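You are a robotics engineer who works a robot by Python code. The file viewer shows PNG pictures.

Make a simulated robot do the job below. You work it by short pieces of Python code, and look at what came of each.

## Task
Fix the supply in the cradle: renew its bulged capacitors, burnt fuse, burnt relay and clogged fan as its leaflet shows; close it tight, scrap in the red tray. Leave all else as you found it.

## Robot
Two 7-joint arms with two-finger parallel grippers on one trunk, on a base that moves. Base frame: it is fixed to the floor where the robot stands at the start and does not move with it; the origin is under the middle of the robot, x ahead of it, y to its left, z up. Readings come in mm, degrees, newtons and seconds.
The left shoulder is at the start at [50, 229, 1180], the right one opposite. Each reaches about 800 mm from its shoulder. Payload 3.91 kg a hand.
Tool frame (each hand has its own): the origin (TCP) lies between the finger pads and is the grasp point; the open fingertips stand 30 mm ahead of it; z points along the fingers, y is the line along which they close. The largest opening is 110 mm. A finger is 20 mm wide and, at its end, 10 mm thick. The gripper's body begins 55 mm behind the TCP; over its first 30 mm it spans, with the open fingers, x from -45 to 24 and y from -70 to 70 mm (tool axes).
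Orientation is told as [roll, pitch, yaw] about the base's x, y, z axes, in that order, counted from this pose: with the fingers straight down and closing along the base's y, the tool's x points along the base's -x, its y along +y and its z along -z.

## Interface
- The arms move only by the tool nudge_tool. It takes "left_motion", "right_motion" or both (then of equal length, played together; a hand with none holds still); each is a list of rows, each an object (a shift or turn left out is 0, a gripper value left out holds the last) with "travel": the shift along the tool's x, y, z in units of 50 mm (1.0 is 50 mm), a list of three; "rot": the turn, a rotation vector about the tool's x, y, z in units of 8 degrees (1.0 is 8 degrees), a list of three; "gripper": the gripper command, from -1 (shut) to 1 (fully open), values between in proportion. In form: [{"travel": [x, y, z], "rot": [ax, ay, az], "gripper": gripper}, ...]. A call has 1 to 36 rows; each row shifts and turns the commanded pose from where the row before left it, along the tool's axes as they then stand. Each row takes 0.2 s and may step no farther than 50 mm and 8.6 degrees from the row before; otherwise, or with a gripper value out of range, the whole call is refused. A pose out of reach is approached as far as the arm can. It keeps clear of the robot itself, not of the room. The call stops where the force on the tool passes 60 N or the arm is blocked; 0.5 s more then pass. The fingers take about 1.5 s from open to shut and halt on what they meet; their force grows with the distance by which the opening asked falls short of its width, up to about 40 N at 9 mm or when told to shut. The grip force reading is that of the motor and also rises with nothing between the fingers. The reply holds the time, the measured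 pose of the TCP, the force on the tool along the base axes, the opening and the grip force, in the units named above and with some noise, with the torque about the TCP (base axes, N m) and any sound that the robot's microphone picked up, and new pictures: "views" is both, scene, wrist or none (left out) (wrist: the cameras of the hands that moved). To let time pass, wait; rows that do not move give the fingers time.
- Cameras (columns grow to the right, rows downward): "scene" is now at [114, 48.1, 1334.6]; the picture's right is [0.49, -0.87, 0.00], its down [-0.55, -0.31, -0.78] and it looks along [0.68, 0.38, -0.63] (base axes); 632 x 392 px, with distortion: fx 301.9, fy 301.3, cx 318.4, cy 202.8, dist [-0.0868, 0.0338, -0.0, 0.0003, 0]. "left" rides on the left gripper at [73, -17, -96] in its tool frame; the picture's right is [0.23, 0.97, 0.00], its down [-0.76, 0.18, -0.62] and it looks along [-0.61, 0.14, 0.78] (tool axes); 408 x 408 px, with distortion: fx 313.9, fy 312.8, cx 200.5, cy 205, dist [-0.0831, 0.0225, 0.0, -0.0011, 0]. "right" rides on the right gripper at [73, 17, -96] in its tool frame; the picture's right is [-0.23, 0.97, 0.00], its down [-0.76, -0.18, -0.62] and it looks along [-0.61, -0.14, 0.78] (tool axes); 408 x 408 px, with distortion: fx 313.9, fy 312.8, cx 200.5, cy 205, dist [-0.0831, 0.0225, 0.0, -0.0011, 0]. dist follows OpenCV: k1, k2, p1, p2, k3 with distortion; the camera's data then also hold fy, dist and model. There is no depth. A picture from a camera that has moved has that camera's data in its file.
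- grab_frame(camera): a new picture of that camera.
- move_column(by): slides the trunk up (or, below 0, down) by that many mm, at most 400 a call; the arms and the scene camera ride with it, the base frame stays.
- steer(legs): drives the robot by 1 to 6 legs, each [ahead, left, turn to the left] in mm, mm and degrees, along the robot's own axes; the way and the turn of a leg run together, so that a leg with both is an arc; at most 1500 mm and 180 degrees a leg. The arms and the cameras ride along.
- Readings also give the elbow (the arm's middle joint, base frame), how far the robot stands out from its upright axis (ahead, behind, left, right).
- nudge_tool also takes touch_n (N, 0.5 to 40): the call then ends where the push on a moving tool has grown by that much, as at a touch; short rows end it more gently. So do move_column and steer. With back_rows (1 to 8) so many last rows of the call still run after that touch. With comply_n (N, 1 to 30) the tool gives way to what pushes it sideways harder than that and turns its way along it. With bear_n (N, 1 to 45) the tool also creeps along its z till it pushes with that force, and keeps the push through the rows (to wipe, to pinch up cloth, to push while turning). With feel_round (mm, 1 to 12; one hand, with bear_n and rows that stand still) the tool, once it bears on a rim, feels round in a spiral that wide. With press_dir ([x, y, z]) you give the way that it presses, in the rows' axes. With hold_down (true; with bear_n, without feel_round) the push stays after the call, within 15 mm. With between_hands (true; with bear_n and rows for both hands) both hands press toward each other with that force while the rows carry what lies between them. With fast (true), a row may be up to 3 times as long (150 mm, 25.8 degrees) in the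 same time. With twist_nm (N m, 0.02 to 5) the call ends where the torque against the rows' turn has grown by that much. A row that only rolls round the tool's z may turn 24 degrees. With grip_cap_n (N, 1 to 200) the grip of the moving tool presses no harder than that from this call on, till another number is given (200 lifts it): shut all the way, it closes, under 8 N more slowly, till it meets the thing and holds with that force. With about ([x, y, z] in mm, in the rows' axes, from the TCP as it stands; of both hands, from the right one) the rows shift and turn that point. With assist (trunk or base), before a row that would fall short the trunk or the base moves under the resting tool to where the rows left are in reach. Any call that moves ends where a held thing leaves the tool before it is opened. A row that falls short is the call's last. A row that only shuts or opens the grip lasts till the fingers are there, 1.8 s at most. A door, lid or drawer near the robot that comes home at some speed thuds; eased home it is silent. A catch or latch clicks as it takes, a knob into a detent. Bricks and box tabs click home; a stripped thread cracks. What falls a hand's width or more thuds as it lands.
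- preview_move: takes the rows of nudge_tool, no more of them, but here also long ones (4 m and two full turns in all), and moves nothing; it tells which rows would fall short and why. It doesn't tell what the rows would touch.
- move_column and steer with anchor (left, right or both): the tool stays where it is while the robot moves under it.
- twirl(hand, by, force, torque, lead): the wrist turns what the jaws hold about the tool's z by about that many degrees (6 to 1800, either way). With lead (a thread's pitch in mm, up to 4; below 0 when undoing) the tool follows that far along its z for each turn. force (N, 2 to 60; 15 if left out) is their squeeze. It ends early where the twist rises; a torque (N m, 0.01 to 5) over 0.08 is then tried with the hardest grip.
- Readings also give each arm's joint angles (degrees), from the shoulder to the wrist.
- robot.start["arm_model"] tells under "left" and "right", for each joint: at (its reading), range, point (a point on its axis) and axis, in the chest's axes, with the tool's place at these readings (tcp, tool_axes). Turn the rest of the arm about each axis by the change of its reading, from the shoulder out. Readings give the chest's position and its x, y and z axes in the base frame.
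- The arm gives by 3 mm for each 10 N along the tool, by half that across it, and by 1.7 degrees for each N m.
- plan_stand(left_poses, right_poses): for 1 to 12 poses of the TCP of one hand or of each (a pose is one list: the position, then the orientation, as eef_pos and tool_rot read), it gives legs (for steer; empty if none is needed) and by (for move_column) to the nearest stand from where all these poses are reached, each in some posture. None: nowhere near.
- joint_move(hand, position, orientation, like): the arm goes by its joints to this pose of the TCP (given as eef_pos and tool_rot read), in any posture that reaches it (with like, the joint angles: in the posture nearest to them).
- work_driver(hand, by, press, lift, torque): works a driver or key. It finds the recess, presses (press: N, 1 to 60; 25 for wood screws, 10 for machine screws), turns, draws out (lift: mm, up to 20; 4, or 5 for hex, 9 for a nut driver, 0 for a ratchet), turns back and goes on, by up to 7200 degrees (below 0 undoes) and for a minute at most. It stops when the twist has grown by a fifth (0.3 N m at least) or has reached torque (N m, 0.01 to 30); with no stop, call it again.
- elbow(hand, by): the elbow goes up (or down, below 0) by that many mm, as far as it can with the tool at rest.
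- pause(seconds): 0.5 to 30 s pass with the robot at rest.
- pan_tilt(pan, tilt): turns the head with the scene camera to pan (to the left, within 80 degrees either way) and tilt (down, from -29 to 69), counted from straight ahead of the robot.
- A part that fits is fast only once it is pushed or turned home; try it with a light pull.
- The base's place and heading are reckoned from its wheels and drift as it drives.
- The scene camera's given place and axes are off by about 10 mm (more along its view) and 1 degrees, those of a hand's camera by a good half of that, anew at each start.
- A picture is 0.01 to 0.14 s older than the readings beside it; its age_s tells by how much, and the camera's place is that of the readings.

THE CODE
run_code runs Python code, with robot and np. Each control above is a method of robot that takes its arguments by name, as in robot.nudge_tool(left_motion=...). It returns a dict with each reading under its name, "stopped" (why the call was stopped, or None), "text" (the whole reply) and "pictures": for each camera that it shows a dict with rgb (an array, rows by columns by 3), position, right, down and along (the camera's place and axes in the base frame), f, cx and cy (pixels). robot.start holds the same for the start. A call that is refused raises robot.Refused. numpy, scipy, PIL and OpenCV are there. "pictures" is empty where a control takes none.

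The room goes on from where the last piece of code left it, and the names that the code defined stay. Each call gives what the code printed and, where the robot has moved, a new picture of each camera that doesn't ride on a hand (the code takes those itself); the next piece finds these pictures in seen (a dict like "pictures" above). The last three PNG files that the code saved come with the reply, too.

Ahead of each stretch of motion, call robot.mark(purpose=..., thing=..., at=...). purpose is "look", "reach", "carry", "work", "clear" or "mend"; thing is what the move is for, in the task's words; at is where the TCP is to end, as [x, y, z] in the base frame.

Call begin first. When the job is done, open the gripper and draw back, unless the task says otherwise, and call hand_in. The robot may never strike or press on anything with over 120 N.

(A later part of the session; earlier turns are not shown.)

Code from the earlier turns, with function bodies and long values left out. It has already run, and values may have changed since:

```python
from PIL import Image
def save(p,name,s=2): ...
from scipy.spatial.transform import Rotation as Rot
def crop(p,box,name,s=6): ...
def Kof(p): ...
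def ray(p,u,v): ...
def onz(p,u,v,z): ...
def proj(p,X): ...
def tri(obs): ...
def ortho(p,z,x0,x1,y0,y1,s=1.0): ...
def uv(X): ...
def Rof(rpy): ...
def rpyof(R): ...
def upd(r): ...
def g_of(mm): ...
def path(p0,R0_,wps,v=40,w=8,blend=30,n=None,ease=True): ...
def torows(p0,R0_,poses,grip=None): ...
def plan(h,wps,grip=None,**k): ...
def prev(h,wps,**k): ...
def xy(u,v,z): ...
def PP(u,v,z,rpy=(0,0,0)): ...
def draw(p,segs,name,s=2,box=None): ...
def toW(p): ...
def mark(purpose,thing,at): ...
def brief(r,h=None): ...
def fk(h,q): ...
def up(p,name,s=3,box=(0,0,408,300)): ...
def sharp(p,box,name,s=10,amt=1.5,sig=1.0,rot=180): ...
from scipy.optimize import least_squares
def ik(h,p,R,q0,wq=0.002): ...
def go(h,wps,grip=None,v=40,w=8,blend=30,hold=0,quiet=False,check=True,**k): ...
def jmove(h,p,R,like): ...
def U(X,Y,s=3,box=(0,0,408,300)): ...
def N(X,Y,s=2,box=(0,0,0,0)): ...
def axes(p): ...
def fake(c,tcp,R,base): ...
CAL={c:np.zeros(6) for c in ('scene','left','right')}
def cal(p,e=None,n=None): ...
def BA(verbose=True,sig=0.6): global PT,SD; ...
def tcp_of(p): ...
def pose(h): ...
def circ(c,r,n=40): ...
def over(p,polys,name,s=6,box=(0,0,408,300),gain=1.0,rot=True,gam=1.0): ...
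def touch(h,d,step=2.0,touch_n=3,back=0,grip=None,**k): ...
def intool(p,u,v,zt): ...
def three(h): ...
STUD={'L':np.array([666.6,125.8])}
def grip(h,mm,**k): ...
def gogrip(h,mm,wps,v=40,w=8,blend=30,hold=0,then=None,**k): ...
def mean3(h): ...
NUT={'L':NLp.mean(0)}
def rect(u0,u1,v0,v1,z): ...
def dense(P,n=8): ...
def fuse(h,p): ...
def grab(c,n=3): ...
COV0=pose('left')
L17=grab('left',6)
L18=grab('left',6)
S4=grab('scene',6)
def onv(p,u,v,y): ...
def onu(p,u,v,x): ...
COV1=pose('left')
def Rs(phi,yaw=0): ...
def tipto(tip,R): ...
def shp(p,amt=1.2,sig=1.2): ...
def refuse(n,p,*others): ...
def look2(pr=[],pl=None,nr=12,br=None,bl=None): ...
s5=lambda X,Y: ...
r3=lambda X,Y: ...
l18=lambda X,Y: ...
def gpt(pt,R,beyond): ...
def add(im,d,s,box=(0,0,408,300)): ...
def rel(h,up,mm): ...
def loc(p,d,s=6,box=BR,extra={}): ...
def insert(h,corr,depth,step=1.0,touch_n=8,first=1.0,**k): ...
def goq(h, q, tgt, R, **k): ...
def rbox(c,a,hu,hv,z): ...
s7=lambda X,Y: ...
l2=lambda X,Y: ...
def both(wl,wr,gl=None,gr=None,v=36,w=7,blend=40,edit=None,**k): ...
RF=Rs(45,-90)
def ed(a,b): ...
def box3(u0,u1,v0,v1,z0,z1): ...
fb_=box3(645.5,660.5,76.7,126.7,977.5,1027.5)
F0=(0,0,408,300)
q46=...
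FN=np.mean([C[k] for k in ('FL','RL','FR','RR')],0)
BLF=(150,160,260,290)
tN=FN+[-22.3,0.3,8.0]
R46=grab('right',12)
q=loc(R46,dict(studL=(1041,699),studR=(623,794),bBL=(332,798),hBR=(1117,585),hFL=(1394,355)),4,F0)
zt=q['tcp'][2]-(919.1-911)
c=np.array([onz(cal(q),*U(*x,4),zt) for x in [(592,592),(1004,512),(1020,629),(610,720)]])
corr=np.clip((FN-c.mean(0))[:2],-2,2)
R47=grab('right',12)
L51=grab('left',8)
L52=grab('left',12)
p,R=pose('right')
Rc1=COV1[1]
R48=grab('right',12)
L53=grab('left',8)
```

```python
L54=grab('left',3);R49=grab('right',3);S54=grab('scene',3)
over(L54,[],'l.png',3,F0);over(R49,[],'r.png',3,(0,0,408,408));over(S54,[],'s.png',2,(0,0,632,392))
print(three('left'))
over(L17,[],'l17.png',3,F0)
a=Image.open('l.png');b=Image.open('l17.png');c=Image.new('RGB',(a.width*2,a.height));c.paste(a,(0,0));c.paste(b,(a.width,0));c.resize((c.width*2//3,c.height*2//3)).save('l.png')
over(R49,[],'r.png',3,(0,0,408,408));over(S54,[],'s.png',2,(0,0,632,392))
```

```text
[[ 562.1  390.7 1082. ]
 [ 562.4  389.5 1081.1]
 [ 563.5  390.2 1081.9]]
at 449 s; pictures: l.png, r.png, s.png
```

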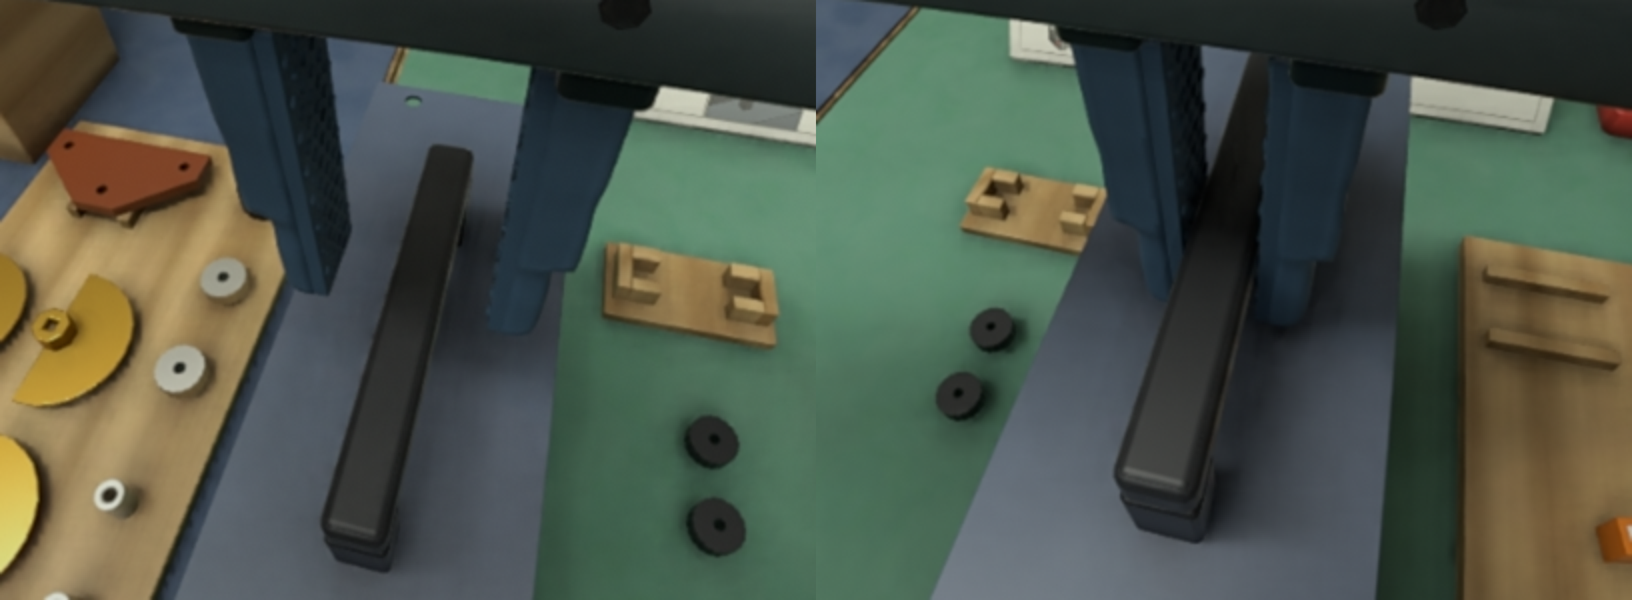

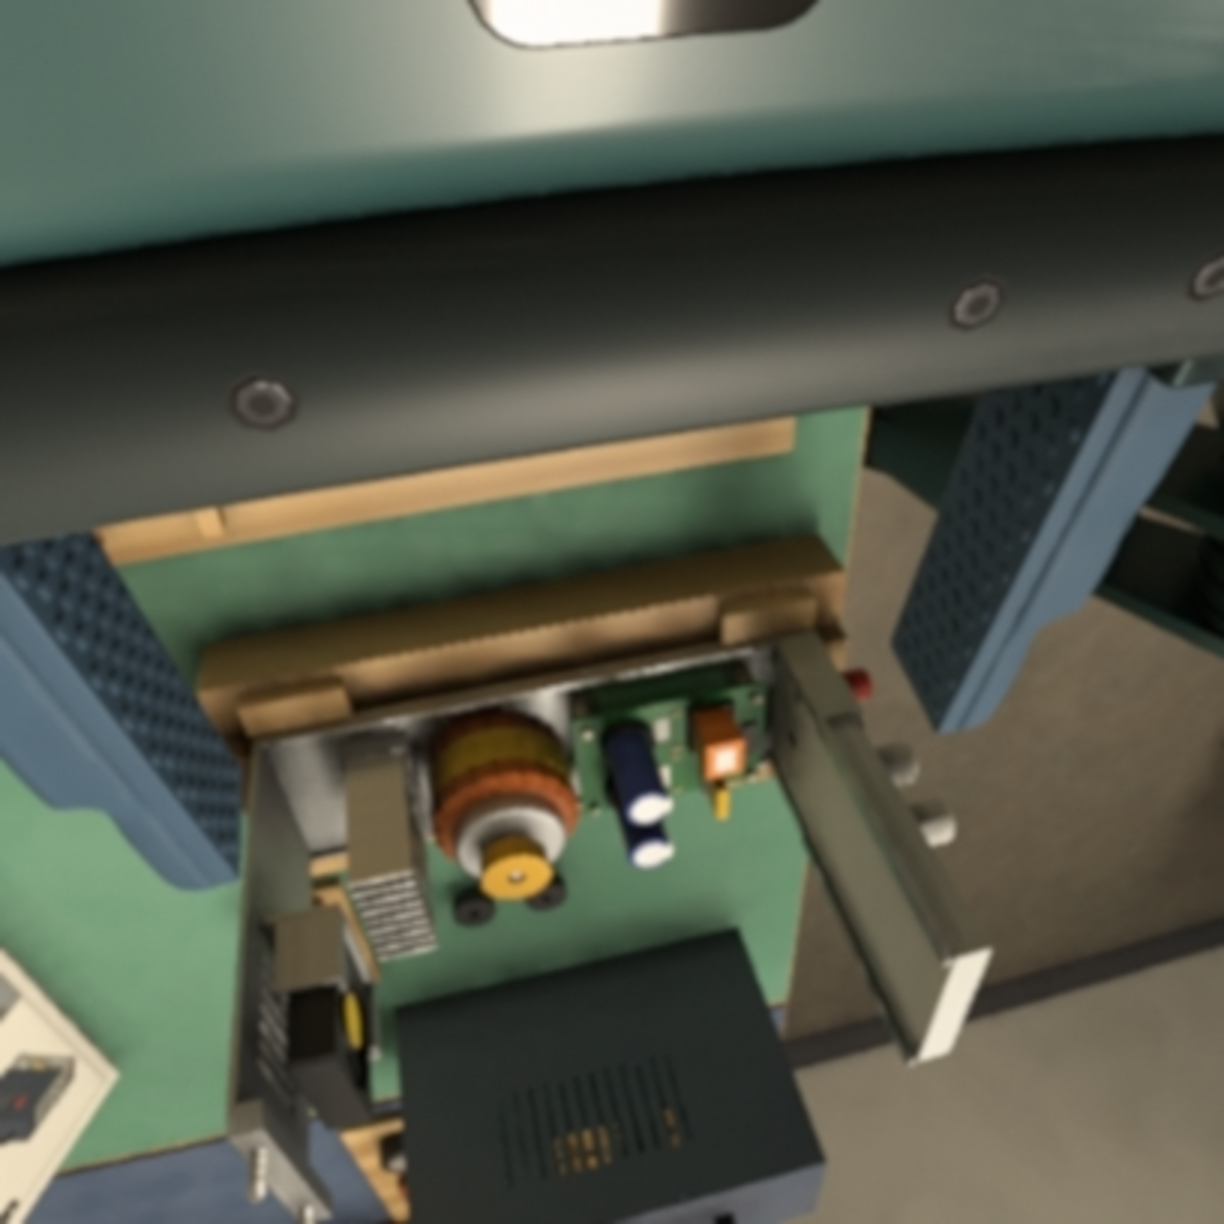

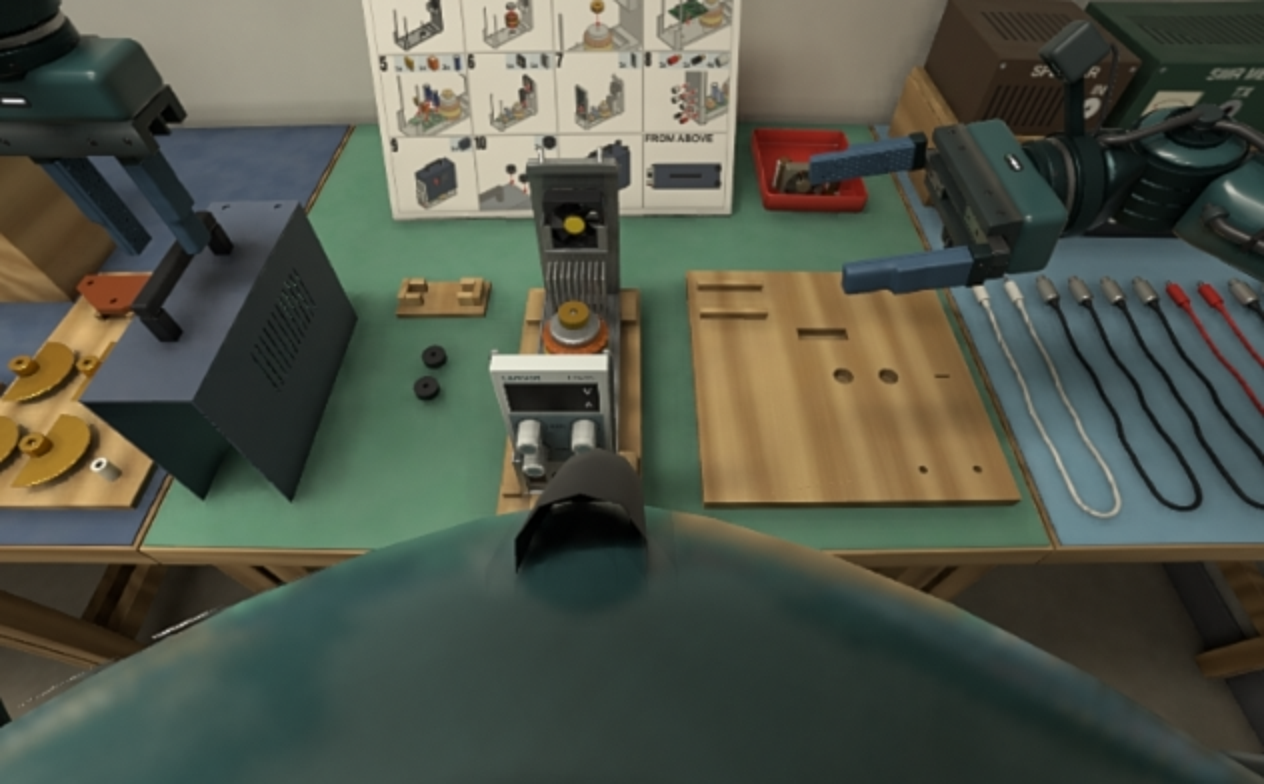

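```python
mark('reach','cover (handle)',COV1[0])
r=go('left',[(COV1[0],COV1[1])],v=20,hold=1)
r=grip('left',0,grip_cap_n=200);brief(r,'left')
L55=grab('left',3)
over(L55,[],'l.png',3,F0)
a=Image.open('l.png');b=Image.open('l17.png');c=Image.new('RGB',(a.width*2,a.height));c.paste(a,(0,0));c.paste(b,(a.width,0));c.resize((c.width*2//3,c.height*2//3)).save('l.png')
print(three('left'))
```

```text
t 450.2 stopped: None chest z 1183.6
  left [ 561.8  390.7 1047.5] [-0.3 -0.2 -0.2] F [ 0.2 -1.1  0.6] T [-0.01, 0.0, 0.02] open 35.6 ff 0.1 q [121.7, 63.5, -119.8, 104.8, 103.0, -85.4, 37.0]
  > left joints allow a turn about the tool's z of: [210.0, -140.0]
t 451.0 stopped: None chest z 1183.6
  left [ 561.6  390.4 1047.5] [-0.2 -0.2 -0.2] F [ 1.5  0.2 -0.3] T [0.0, -0.05, 0.0] open 13.8 ff 39.7 q [121.7, 63.5, -119.8, 104.9, 103.0, -85.4, 37.1]
  > left_mean force: [0.1, -0.38, 0.18]
  > right_mean force: [-0.06, 0.06, -0.19]
  > left joints allow a turn about the tool's z of: [210.0, -140.0]
[[ 561.6  390.3 1047.9]
 [ 561.6  390.4 1047.5]
 [ 562.5  391.2 1048.1]]
at 451 s; pictures: scene, l.png
```

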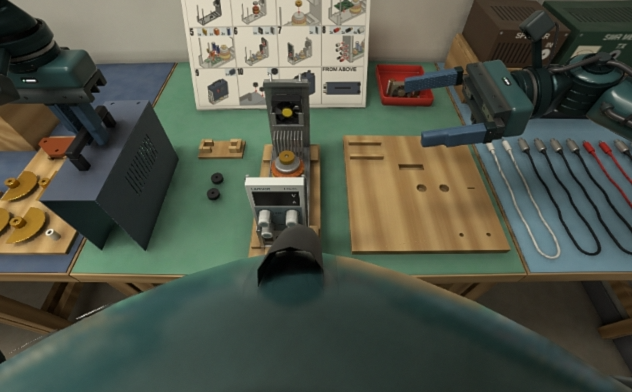

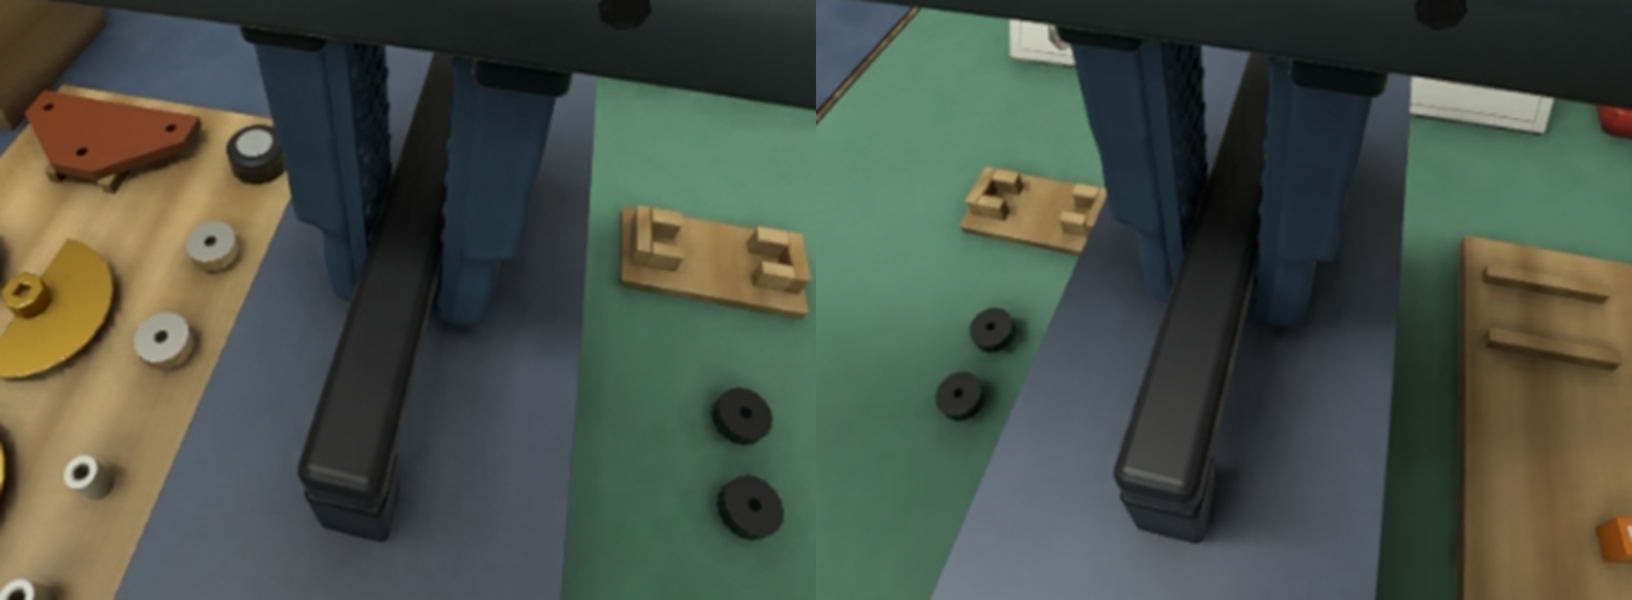

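```python
print(L18['tcp'],rpyof(L18['R']))
tg=np.array([561.3,102.5,1268.0])
mark('carry','cover',COV0[0])
r=go('left',[(np.array([561.6,390,1120.]),COV0[1]),(np.array([561.5,290,1272.]),COV0[1]),(tg,COV0[1])],v=35,blend=60,hold=2)
L56=grab('left',3);R50=grab('right',3);S55=grab('scene',3)
print(three('left'))
over(L56,[],'l.png',3,F0);over(L18,[],'l18.png',3,F0)
a=Image.open('l.png');b=Image.open('l18.png');c=Image.new('RGB',(a.width*2,a.height));c.paste(a,(0,0));c.paste(b,(a.width,0));c.resize((c.width*2//3,c.height*2//3)).save('l.png')
over(R50,[],'r.png',3,(0,0,408,408));over(S55,[],'s.png',2,(0,0,632,392))
```

```text
[ 561.7  104.4 1273.6] [-0.4 -0.1 -0.4]
t 454.3 stopped: None chest z 1184.4
  left [ 562.7  102.2 1269.5] [-0.4 -0.  -0.1] F [-0.6 -0.1 -4.9] T [0.01, -0.0, 0.03] open 13.8 ff 39.5 q [133.9, 14.3, -103.4, 74.2, 131.3, -100.2, 58.6]
  > left_mean force: [0.55, -0.34, -4.17]
  > right_mean force: [0.07, 0.1, -0.15]
  > left joints allow a turn about the tool's z of: [240.0, -130.0]
[[ 562.5  102.8 1270. ]
 [ 562.7  102.2 1269.5]
 [ 562.4  102.9 1270.2]]
at 454 s; pictures: scene, l.png, r.png, s.png
```

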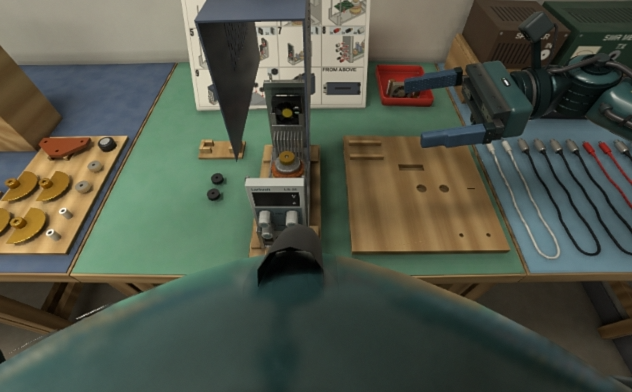

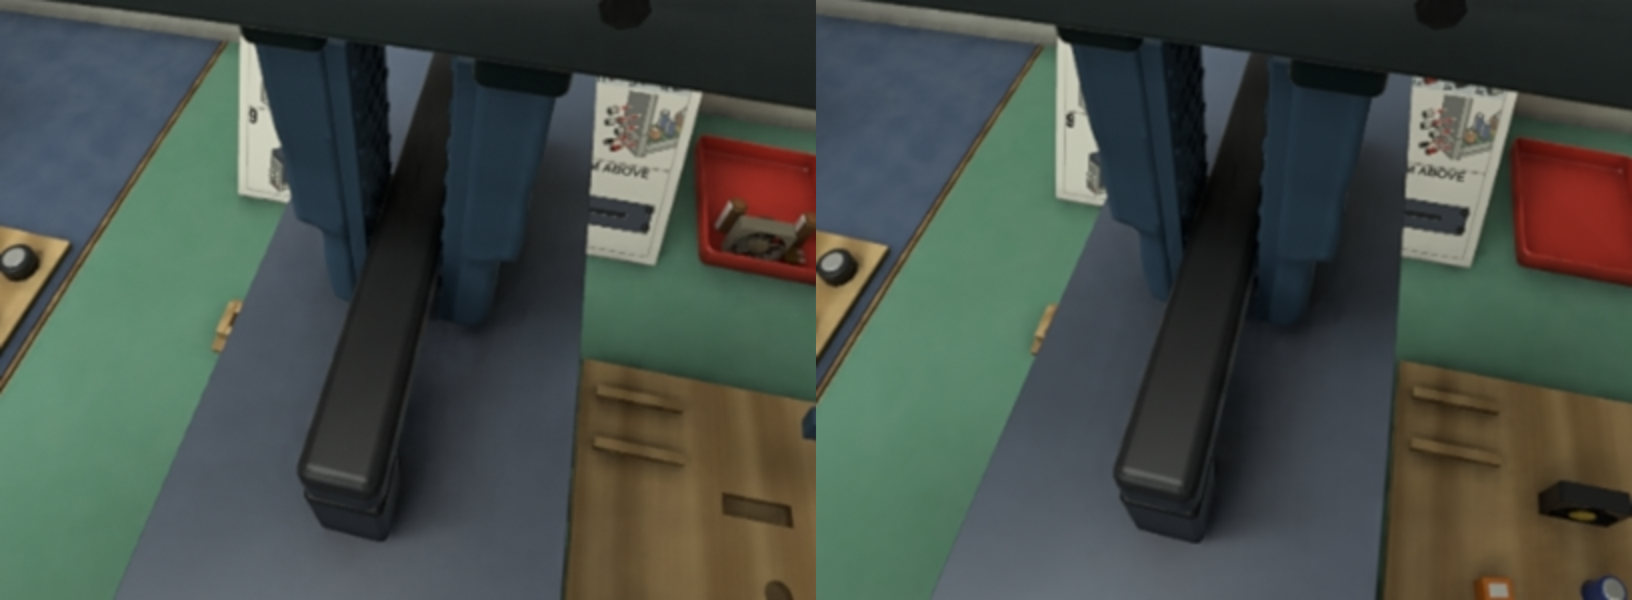

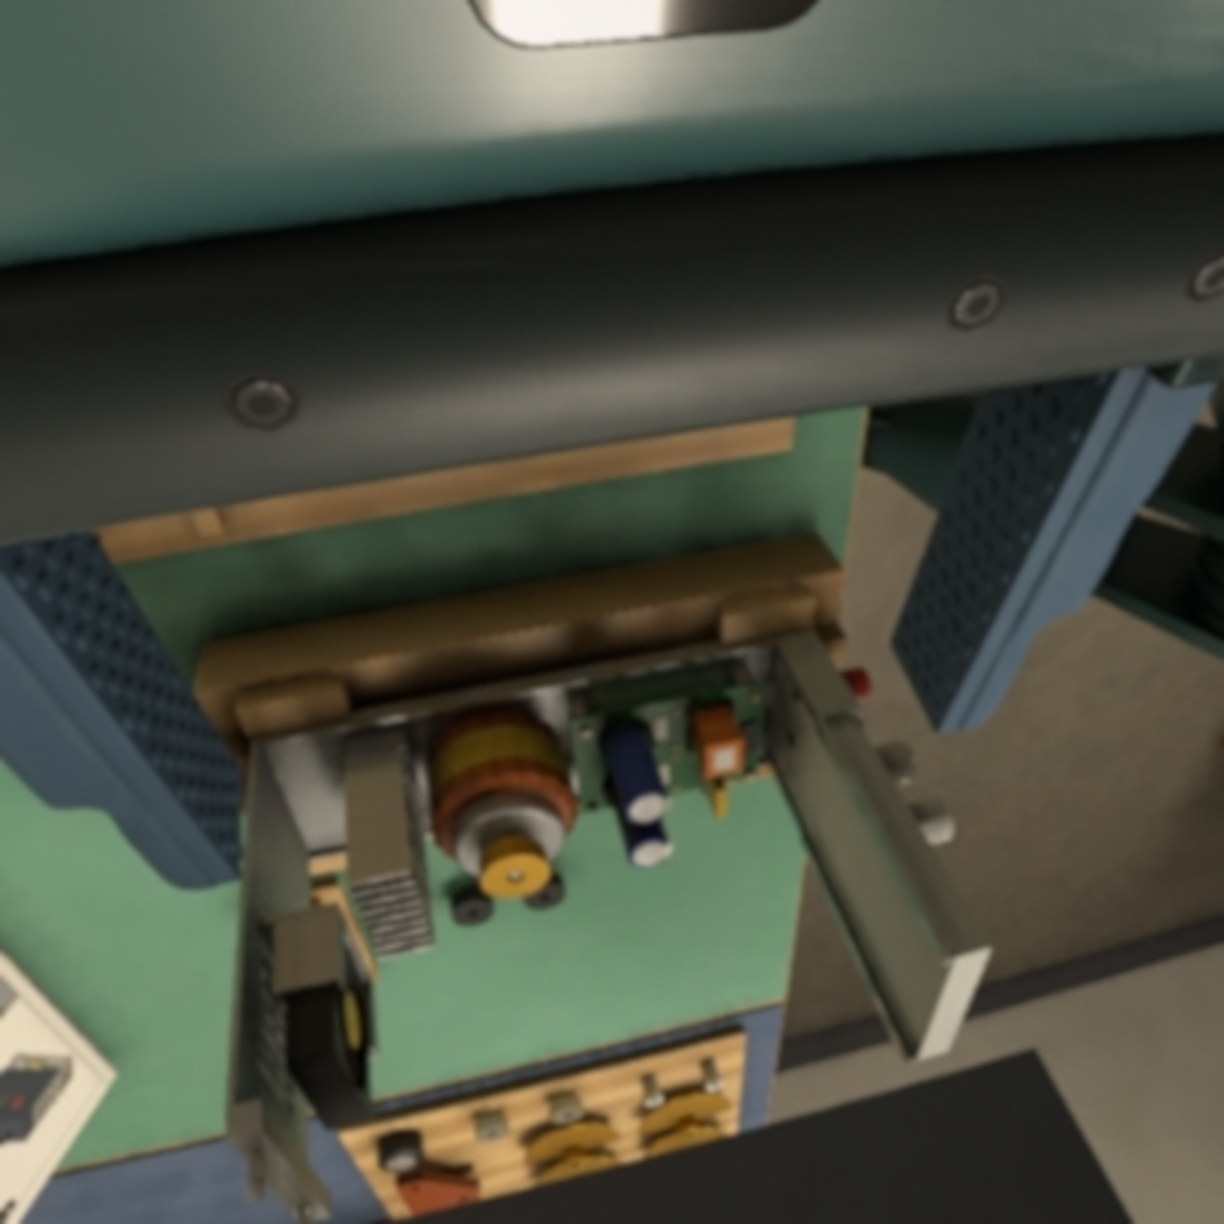

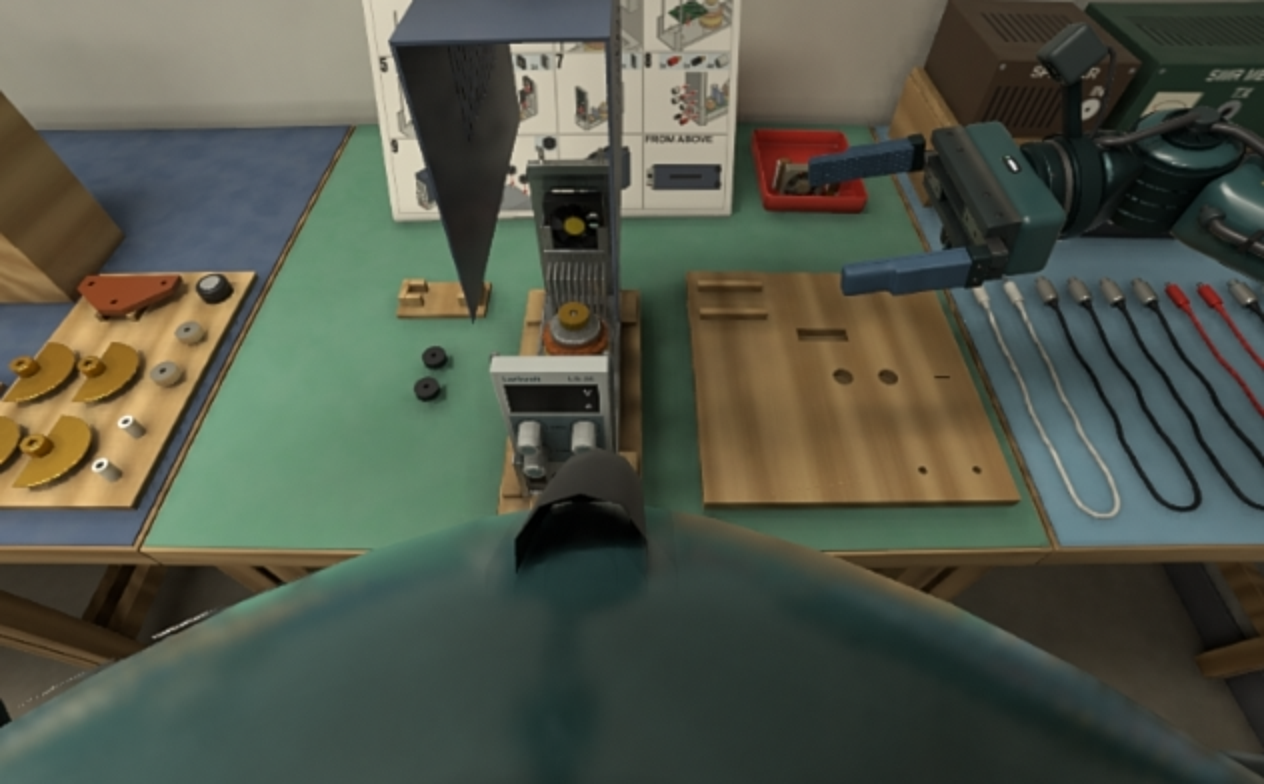

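```python
S55=grab('scene',6)
over(shp(S55),[],'s.png',7,(215,50,345,230),gam=0.7)
over(shp(S4),[],'s4.png',7,(215,50,345,230),gam=0.7)
a=Image.open('s.png');b=Image.open('s4.png');c=Image.new('RGB',(a.width*2,a.height));c.paste(a,(0,0));c.paste(b,(a.width,0));c.save('s.png')
print(S55['position'],S4['position'])
import os;os.remove('s4.png')
```

```text
[ 235.8   58.9 1314.9] [ 235.7   58.9 1309.1]
at 454 s; pictures: s.png
```

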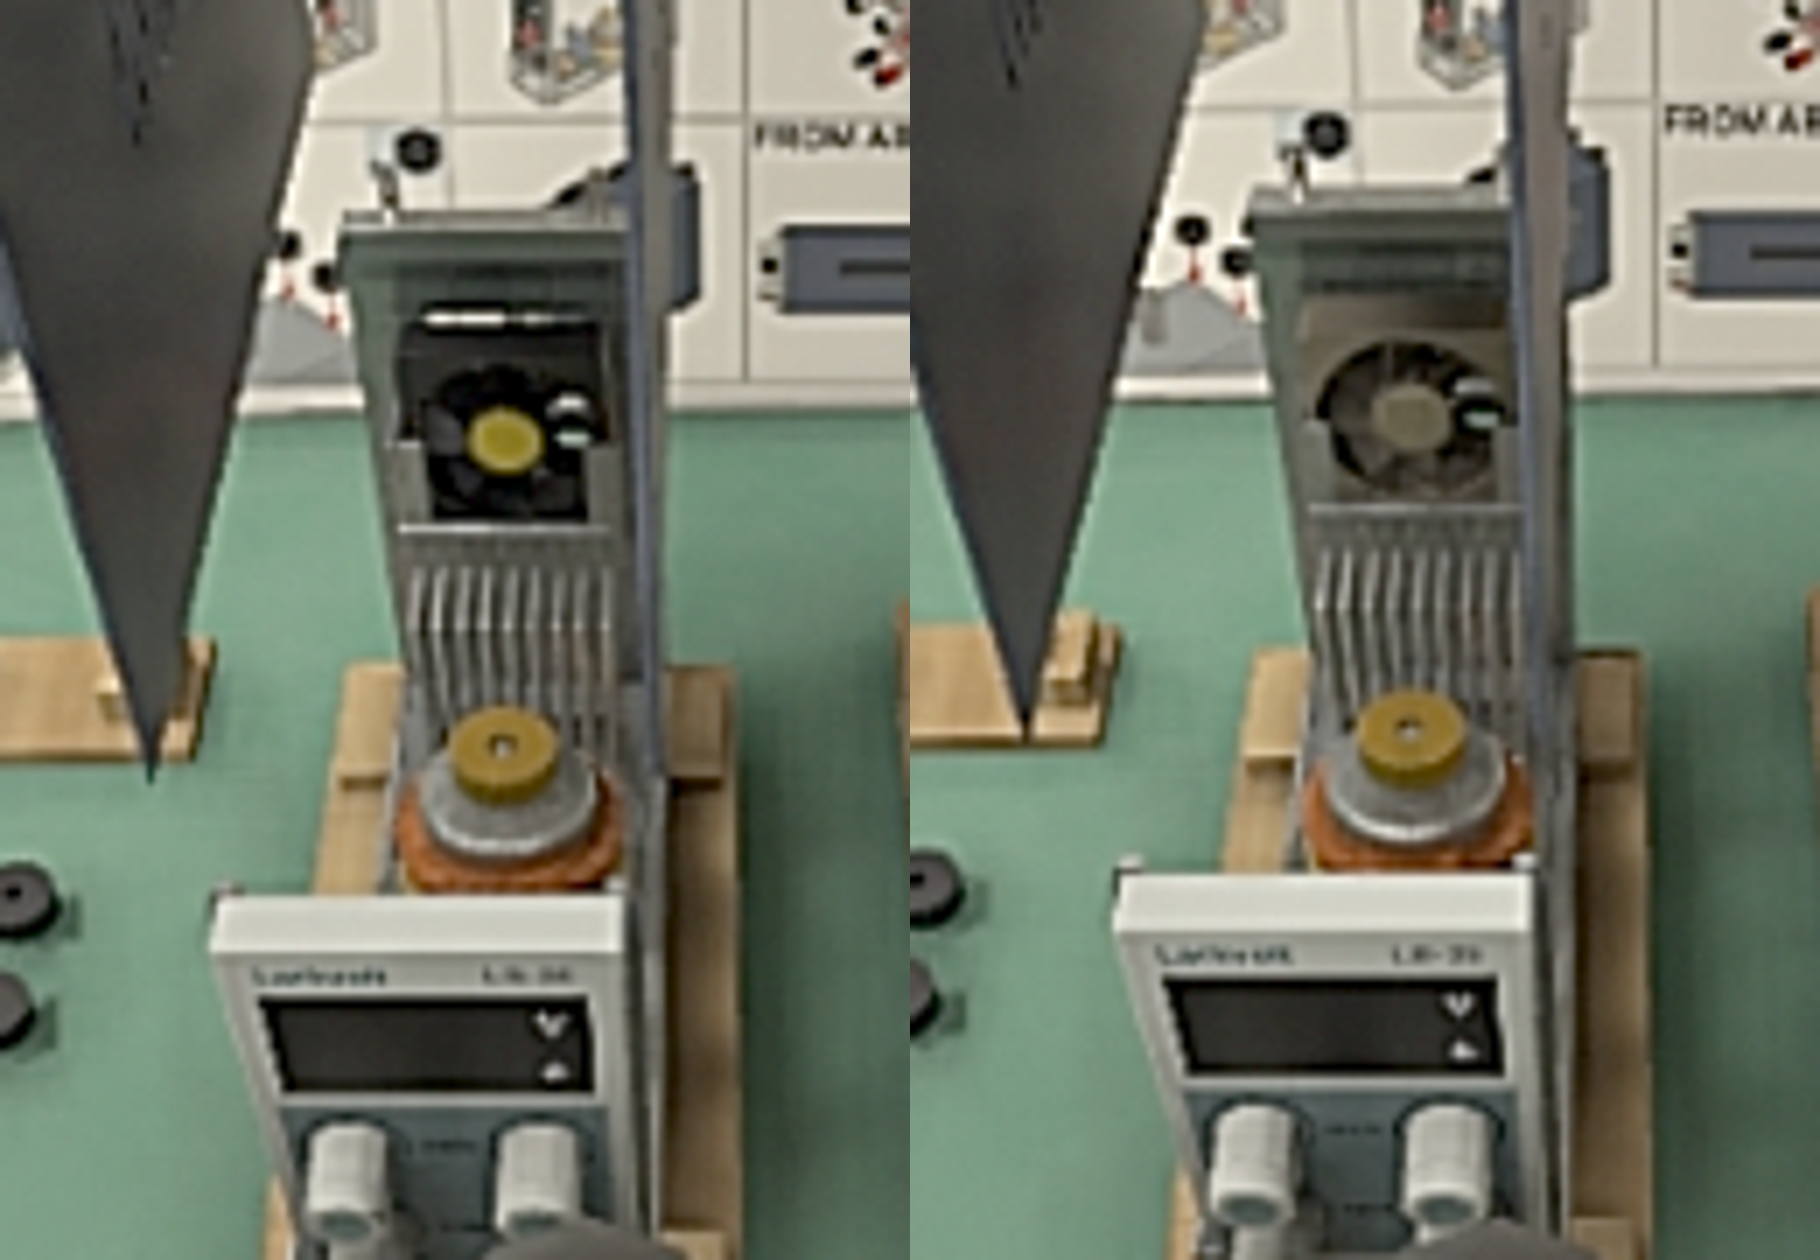

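```python
bx=(215,50,345,230)
def Ns(X,Y): return (bx[0]+X/7-0.5,bx[1]+Y/7-0.5)
q=cal(S55) if 'scene' in CAL else S55
print('panel FL',onz(q,*Ns(212,950),1048),'FR',onz(q,*Ns(622,952),1048))
print('panel RL',onz(q,*Ns(222,897),1048),'RR',onz(q,*Ns(620,897),1048))
print('rear pl L',onz(q,*Ns(343,213),1048),'studL',onz(q,*Ns(384,168),1061.4),'studR',onz(q,*Ns(598,170),1061.4))
zb=1269.5-188.7
print('cov FL',onz(q,*Ns(151,785),zb),'FR',onz(q,*Ns(657,790),zb),'RL',onz(q,*Ns(311,62),zb))
over(shp(S55),[],'s.png',14,(290,140,325,200),gam=0.7)
```

```text
panel FL [ 448.7  136.5 1048. ] FR [ 448.    66.6 1048. ]
panel RL [ 460.5  136.4 1048. ] RR [ 460.3   67.3 1048. ]
rear pl L [ 671.8  137.8 1048. ] studL [ 668.6  126.2 1061.4] studR [ 667.2   77.2 1061.4]
cov FL [ 456.2  141.1 1080.8] FR [ 454.6   60.1 1080.8] RL [ 680.5  141.6 1080.8]
at 454 s; pictures: s.png
```

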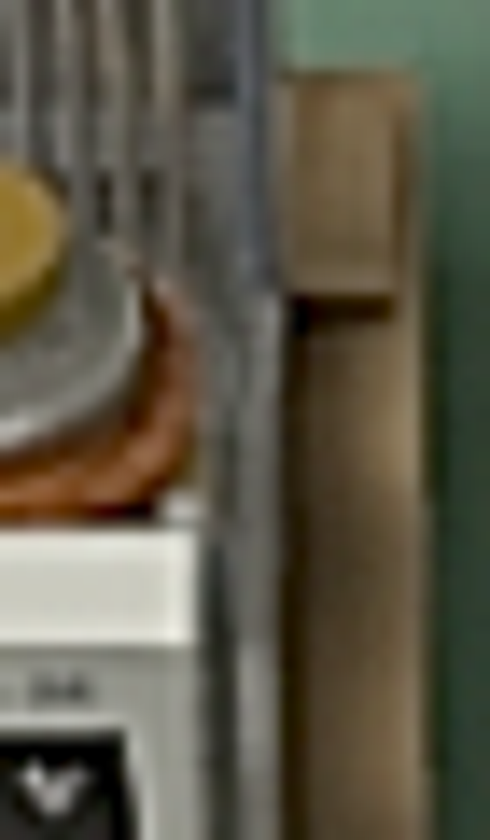

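```python
p,R=pose('left')
r=go('left',[(np.array([562.0,103.0,1250.]),COV0[1]),(np.array([561.4,102.0,1106.]),COV0[1])],v=12,blend=8,hold=2,touch_n=6)
L57=grab('left',3);R51=grab('right',3);S56=grab('scene',4)
print(three('left'))
over(L57,[],'l.png',3,F0)
a=Image.open('l.png');b=Image.open('l17.png');c=Image.new('RGB',(a.width*2,a.height));c.paste(a,(0,0));c.paste(b,(a.width,0));c.resize((c.width*2//3,c.height*2//3)).save('l.png')
over(R51,[],'r.png',3,(0,0,408,408),gam=0.7);over(shp(S56),[],'s.png',7,(215,50,345,230),gam=0.7)
```

```text
t 461.4 stopped: None chest z 1184.4
  left [ 560.7  102.1 1106.2] [-0.3  0.  -0.2] F [ 0.2 -0.2 -3.9] T [0.01, -0.0, 0.03] open 13.8 ff 40.2 q [122.9, 18.9, -111.2, 94.8, 120.7, -79.2, 66.9]
  > left_mean force: [0.56, -0.62, -4.47]
  > right_mean force: [0.23, 0.1, -0.1]
  > left joints allow a turn about the tool's z of: [240.0, -130.0]
[[ 560.9  102.4 1106.3]
 [ 560.7  102.1 1106.2]
 [ 560.7  103.  1106.2]]
at 461 s; pictures: scene, l.png, r.png, s.png
```

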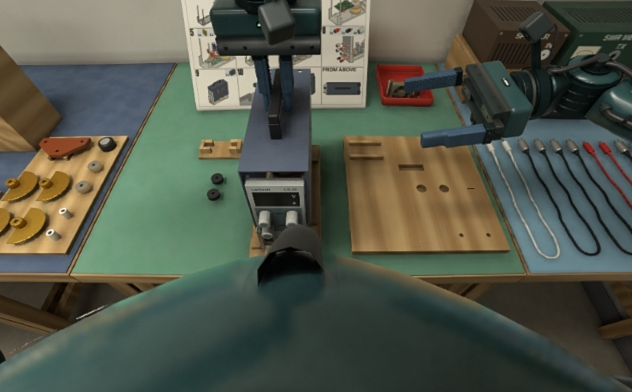

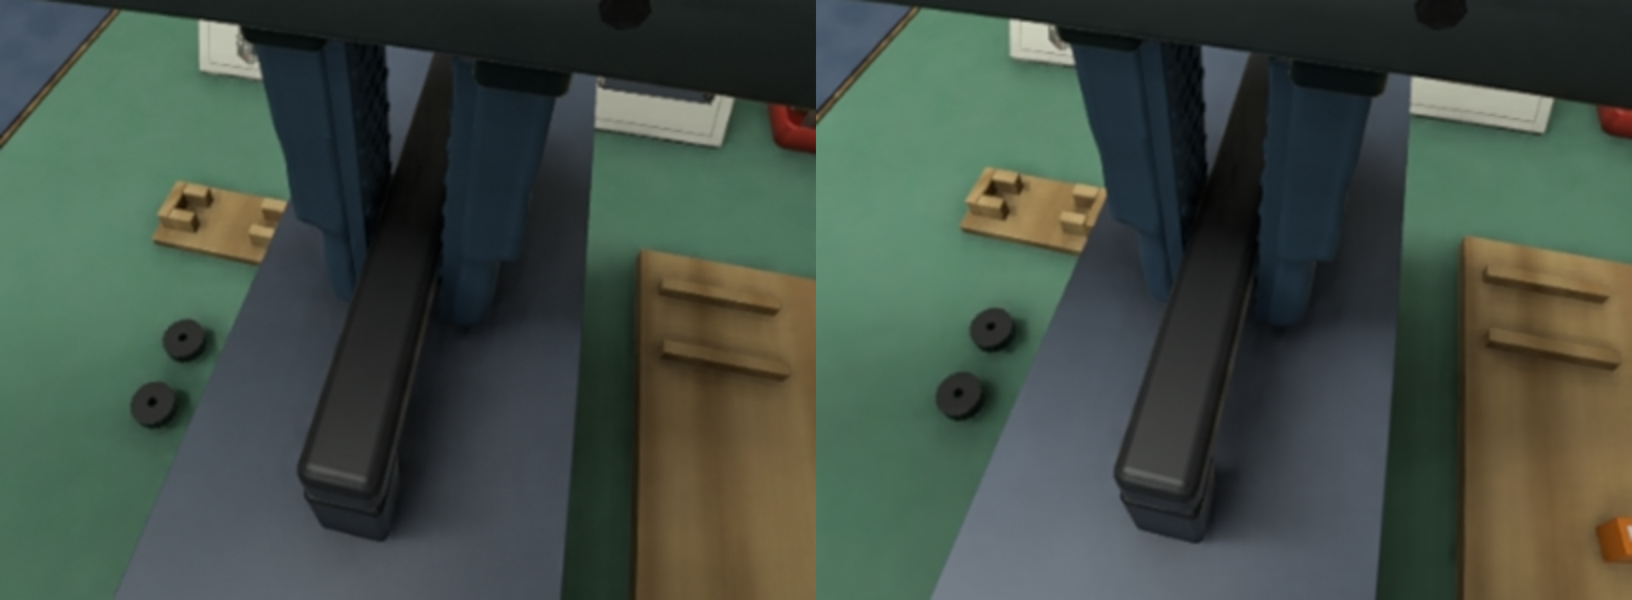

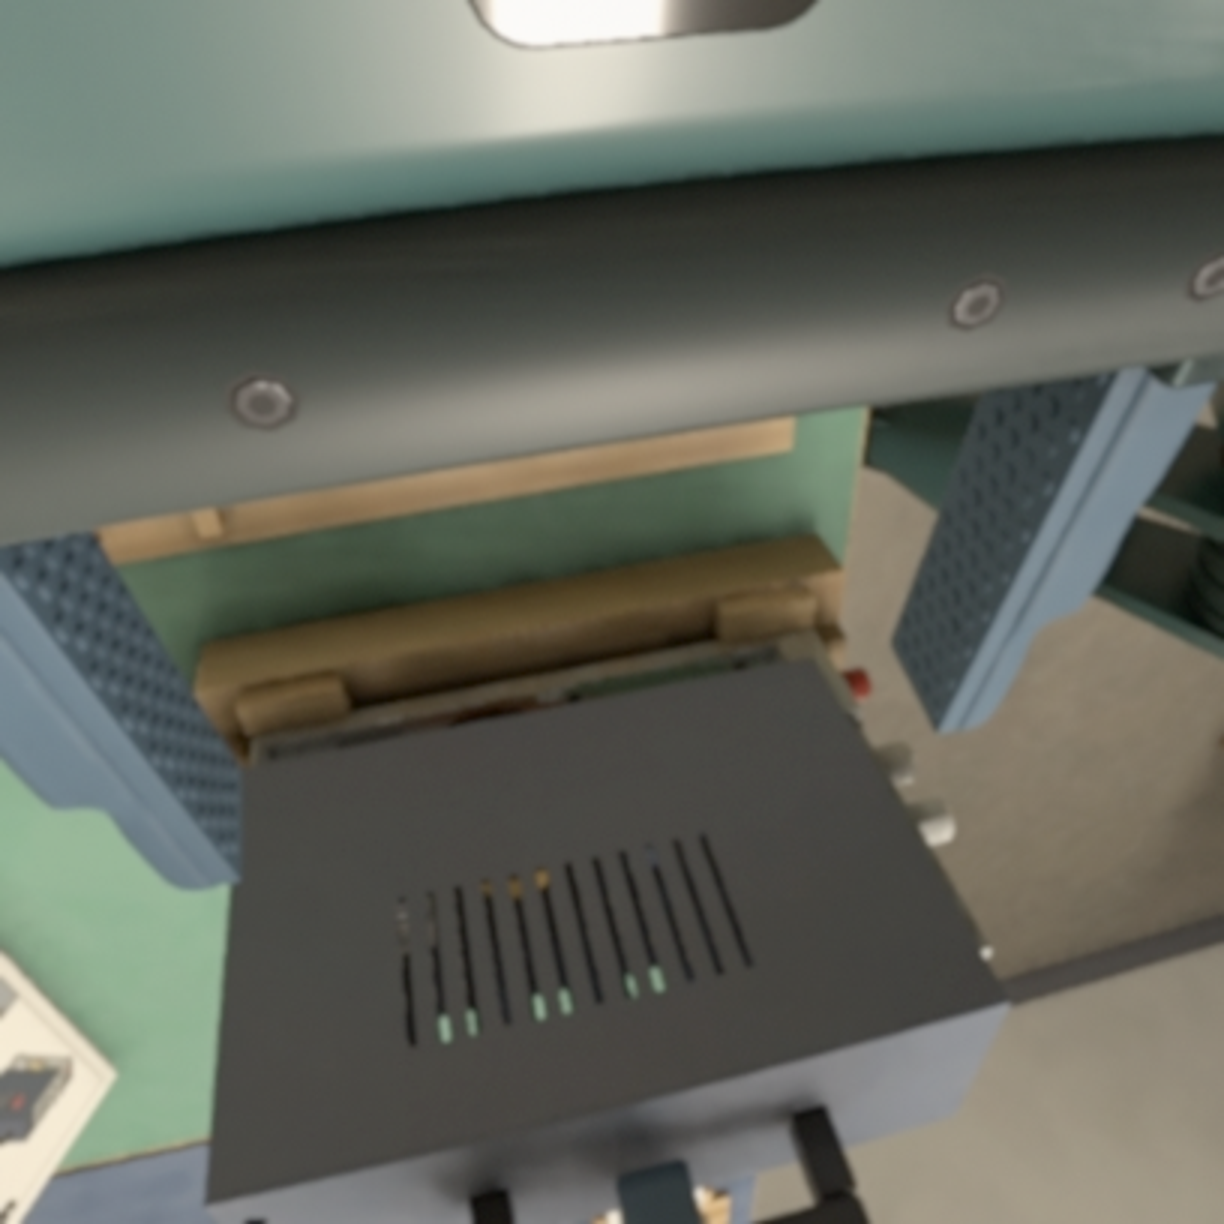

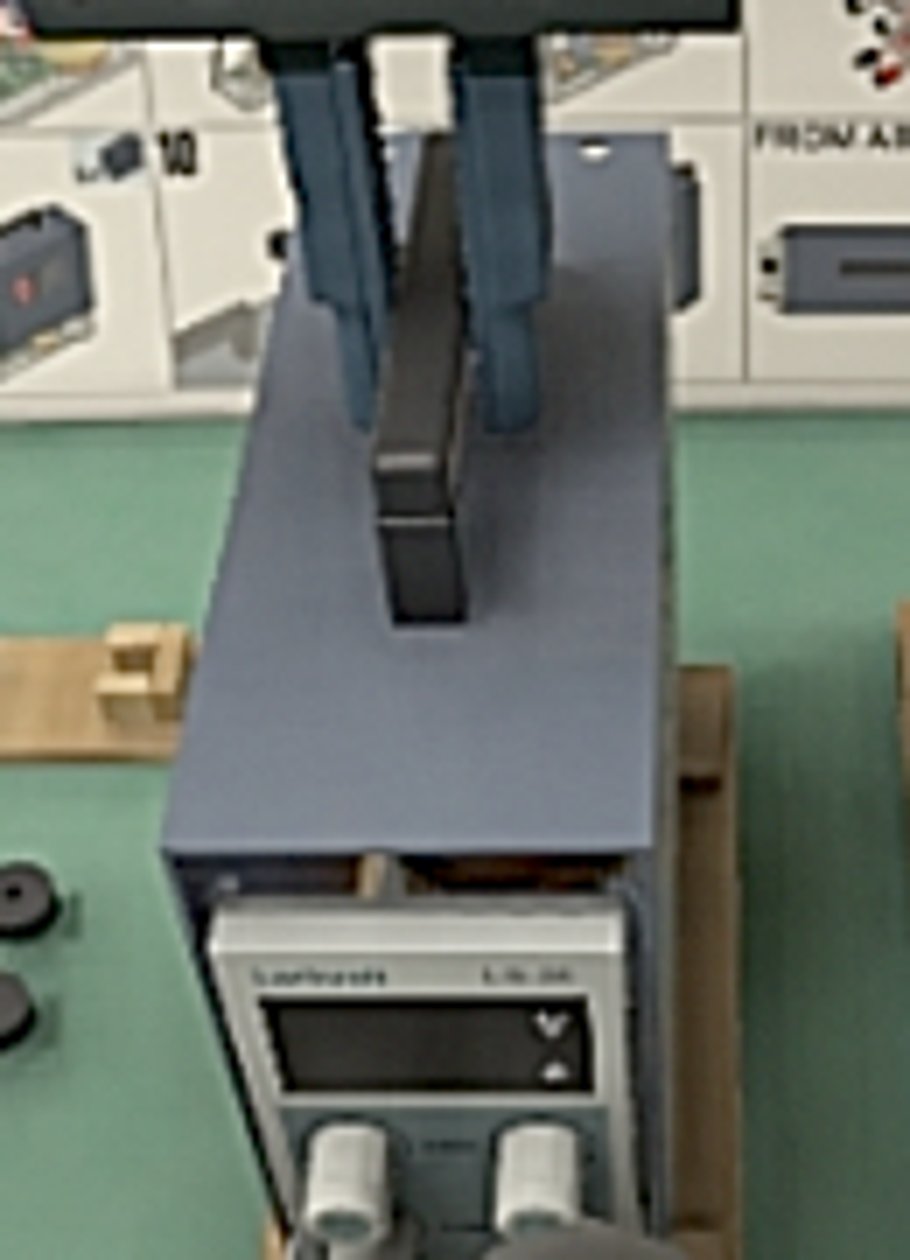

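```python
def relpose(p0,p1,pts,hw=9):
    # pts: (X,Y in 3x upright view of p0, z)
    q0=cal(p0);q1=cal(p1);Xs=[];obs=[]
    g0=p0['rgb'].astype(np.float32).mean(2);g1=p1['rgb'].astype(np.float32).mean(2)
    for X,Y,z in pts:
        u,v=U(X,Y,3,F0);P=onz(q0,u,v,z)
        gx,gy=np.meshgrid(np.arange(-hw,hw+.1,.5),np.arange(-hw,hw+.1,.5))
        uv=np.c_[(u+gx).ravel(),(v+gy).ravel()]
        P3=np.array([onz(q0,a,b,z) for a,b in uv]);w=proj(q1,P3)
        from scipy.ndimage import map_coordinates as mc
        t=mc(g0,[uv[:,1],uv[:,0]],order=3);t=(t-t.mean())/t.std()
        def f(d):
            s=mc(g1,[w[:,1]+d[1],w[:,0]+d[0]],order=3);return (s-s.mean())/s.std()-t
        s=least_squares(f,[0.01,0.01],diff_step=None,x_scale=1,jac=lambda d:np.c_[(f(d+[.1,0])-f(d-[.1,0]))/.2,(f(d+[0,.1])-f(d-[0,.1]))/.2])
        print(P,np.round(s.x,2).tolist(),round(float(np.sqrt(2*s.cost/len(t))),2))
        Xs.append(P);obs.append(proj(q1,P)[0]+s.x)
    Xs=np.array(Xs);obs=np.array(obs)
    def mk(x): return fake(p1['cam'],p1['tcp']+x[:3],Rot.from_rotvec(np.radians(x[3:])).as_matrix()@p1['R'],p1)
    f=lambda x:np.r_[((proj(cal(mk(x)),Xs)-obs)/0.15).ravel(),x[:3]/1.0,x[3:]/0.12]
    x=least_squares(f,np.zeros(6)).x;q=mk(x);print('rel',np.round(q['tcp'],2).tolist(),rpyof(q['R']),np.round(x,2).tolist(),np.round(proj(cal(q),Xs)-obs,2).tolist());return q
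q57=relpose(L17,L57,[(262,489,872),(213,589,872),(255,290,872),(975,360,872),(1010,410,878),(1010,505,878),(1095,190,861),(295,80,863)])
print('ref',L17['tcp'],rpyof(L17['R']))
hl=L17['R'].T@(np.array([666.8,102,1050])-L17['tcp'])
print('hole mid now',q57['tcp']+q57['R']@hl)
bot=L17['R'].T@(np.array([561,102,901])-L17['tcp']);print('bottom now',q57['tcp']+q57['R']@bot)
qs=cal(S56)
print('hole R scene',onz(qs,*Ns(595,149),1066.2),'corners',onz(qs,*Ns(163,849),1066.2),onz(qs,*Ns(650,849),1066.2),onz(qs,*Ns(667,133),1066.2))
```

```text
[611.4 248.7 872. ] [0.99, 0.06] 0.08
[571.7 248.4 872. ] [1.05, 0.11] 0.14
[698.5 295.2 872. ] [0.67, -0.06] 0.06
[731.3  -9.8 872. ] [0.41, -0.27] 0.17
[705.3 -21.3 878. ] [0.8, -0.35] 0.15
[663.7 -20.1 878. ] [0.83, -0.45] 0.15
[860.1 -74.7 861. ] [0.37, -0.3] 0.08
[846.6 349.4 863. ] [0.34, 0.13] 0.07
rel [561.18, 101.09, 1106.08] [-0.4  0.  -0.1] [0.47, -0.97, -0.12, -0.03, -0.01, 0.09] [[-0.06, -0.02], [-0.01, -0.05], [0.0, 0.14], [0.22, -0.05], [-0.12, -0.01], [-0.05, 0.05], [-0.02, -0.01], [0.05, -0.05]]
ref [ 561.3  101.7 1089.9] [-0.4 -0.2 -0.2]
hole mid now [ 666.6  101.6 1065.9]
bottom now [560.3 101.4 917.2]
hole R scene [ 668.2   77.6 1066.2] corners [ 455.7  142.1 1066.2] [ 455.3   61.5 1066.2] [ 675.    61.4 1066.2]
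at 461 s; pictures: none, as the robot has not moved
```

```python
r=insert('left',(0.3,0.4),20,step=1.5,touch_n=8,first=2.0)
L58=grab('left',3);R52=grab('right',3);S57=grab('scene',4)
q58=relpose(L17,L58,[(262,489,872),(213,589,872),(255,290,872),(975,360,872),(1010,410,878),(1010,505,878),(1095,190,861),(295,80,863)])
over(R52,[],'r.png',3,(0,0,408,408),gam=0.7);over(shp(S57),[],'s.png',7,(215,50,345,230),gam=0.7)
```

```text
t 464.9 stopped: stopped in row 14 (left hand): the force on the tool changed by as much as was asked; the commanded pose now lies on the row's line, as far along as the tool got chest z 1184.6
  left [ 562.2  102.5 1089.6] [-0.3 -0.3 -0. ] F [ 0.8 -0.4 -0.6] T [0.12, 0.08, -0.01] open 13.8 ff 40.1 q [122.1, 18.7, -112.9, 95.8, 119.6, -76.7, 67.4]
  > left joints allow a turn about the tool's z of: [240.0, -130.0]
  > stopped in row 14 (left hand): the force on the tool changed by as much as was asked; the commanded pose now lies on the row's line, as far along as the tool got
[611.4 248.7 872. ] [0.37, 0.34] 0.08
[571.7 248.4 872. ] [0.41, 0.44] 0.1
[698.5 295.2 872. ] [0.39, 0.25] 0.07
[731.3  -9.8 872. ] [0.43, 0.35] 0.1
[705.3 -21.3 878. ] [0.62, 0.5] 0.12
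[663.7 -20.1 878. ] [0.35, 0.37] 0.17
[860.1 -74.7 861. ] [0.37, 0.37] 0.07
[846.6 349.4 863. ] [0.45, 0.21] 0.09
rel [561.95, 102.0, 1089.42] [-0.3 -0.3 -0.1] [-0.21, -0.47, -0.16, -0.01, 0.02, -0.03] [[0.03, 0.0], [0.0, -0.09], [0.0, 0.03], [0.01, 0.05], [-0.16, -0.08], [0.12, 0.08], [0.05, -0.03], [-0.08, 0.03]]
at 465 s; pictures: scene, r.png, s.png
```

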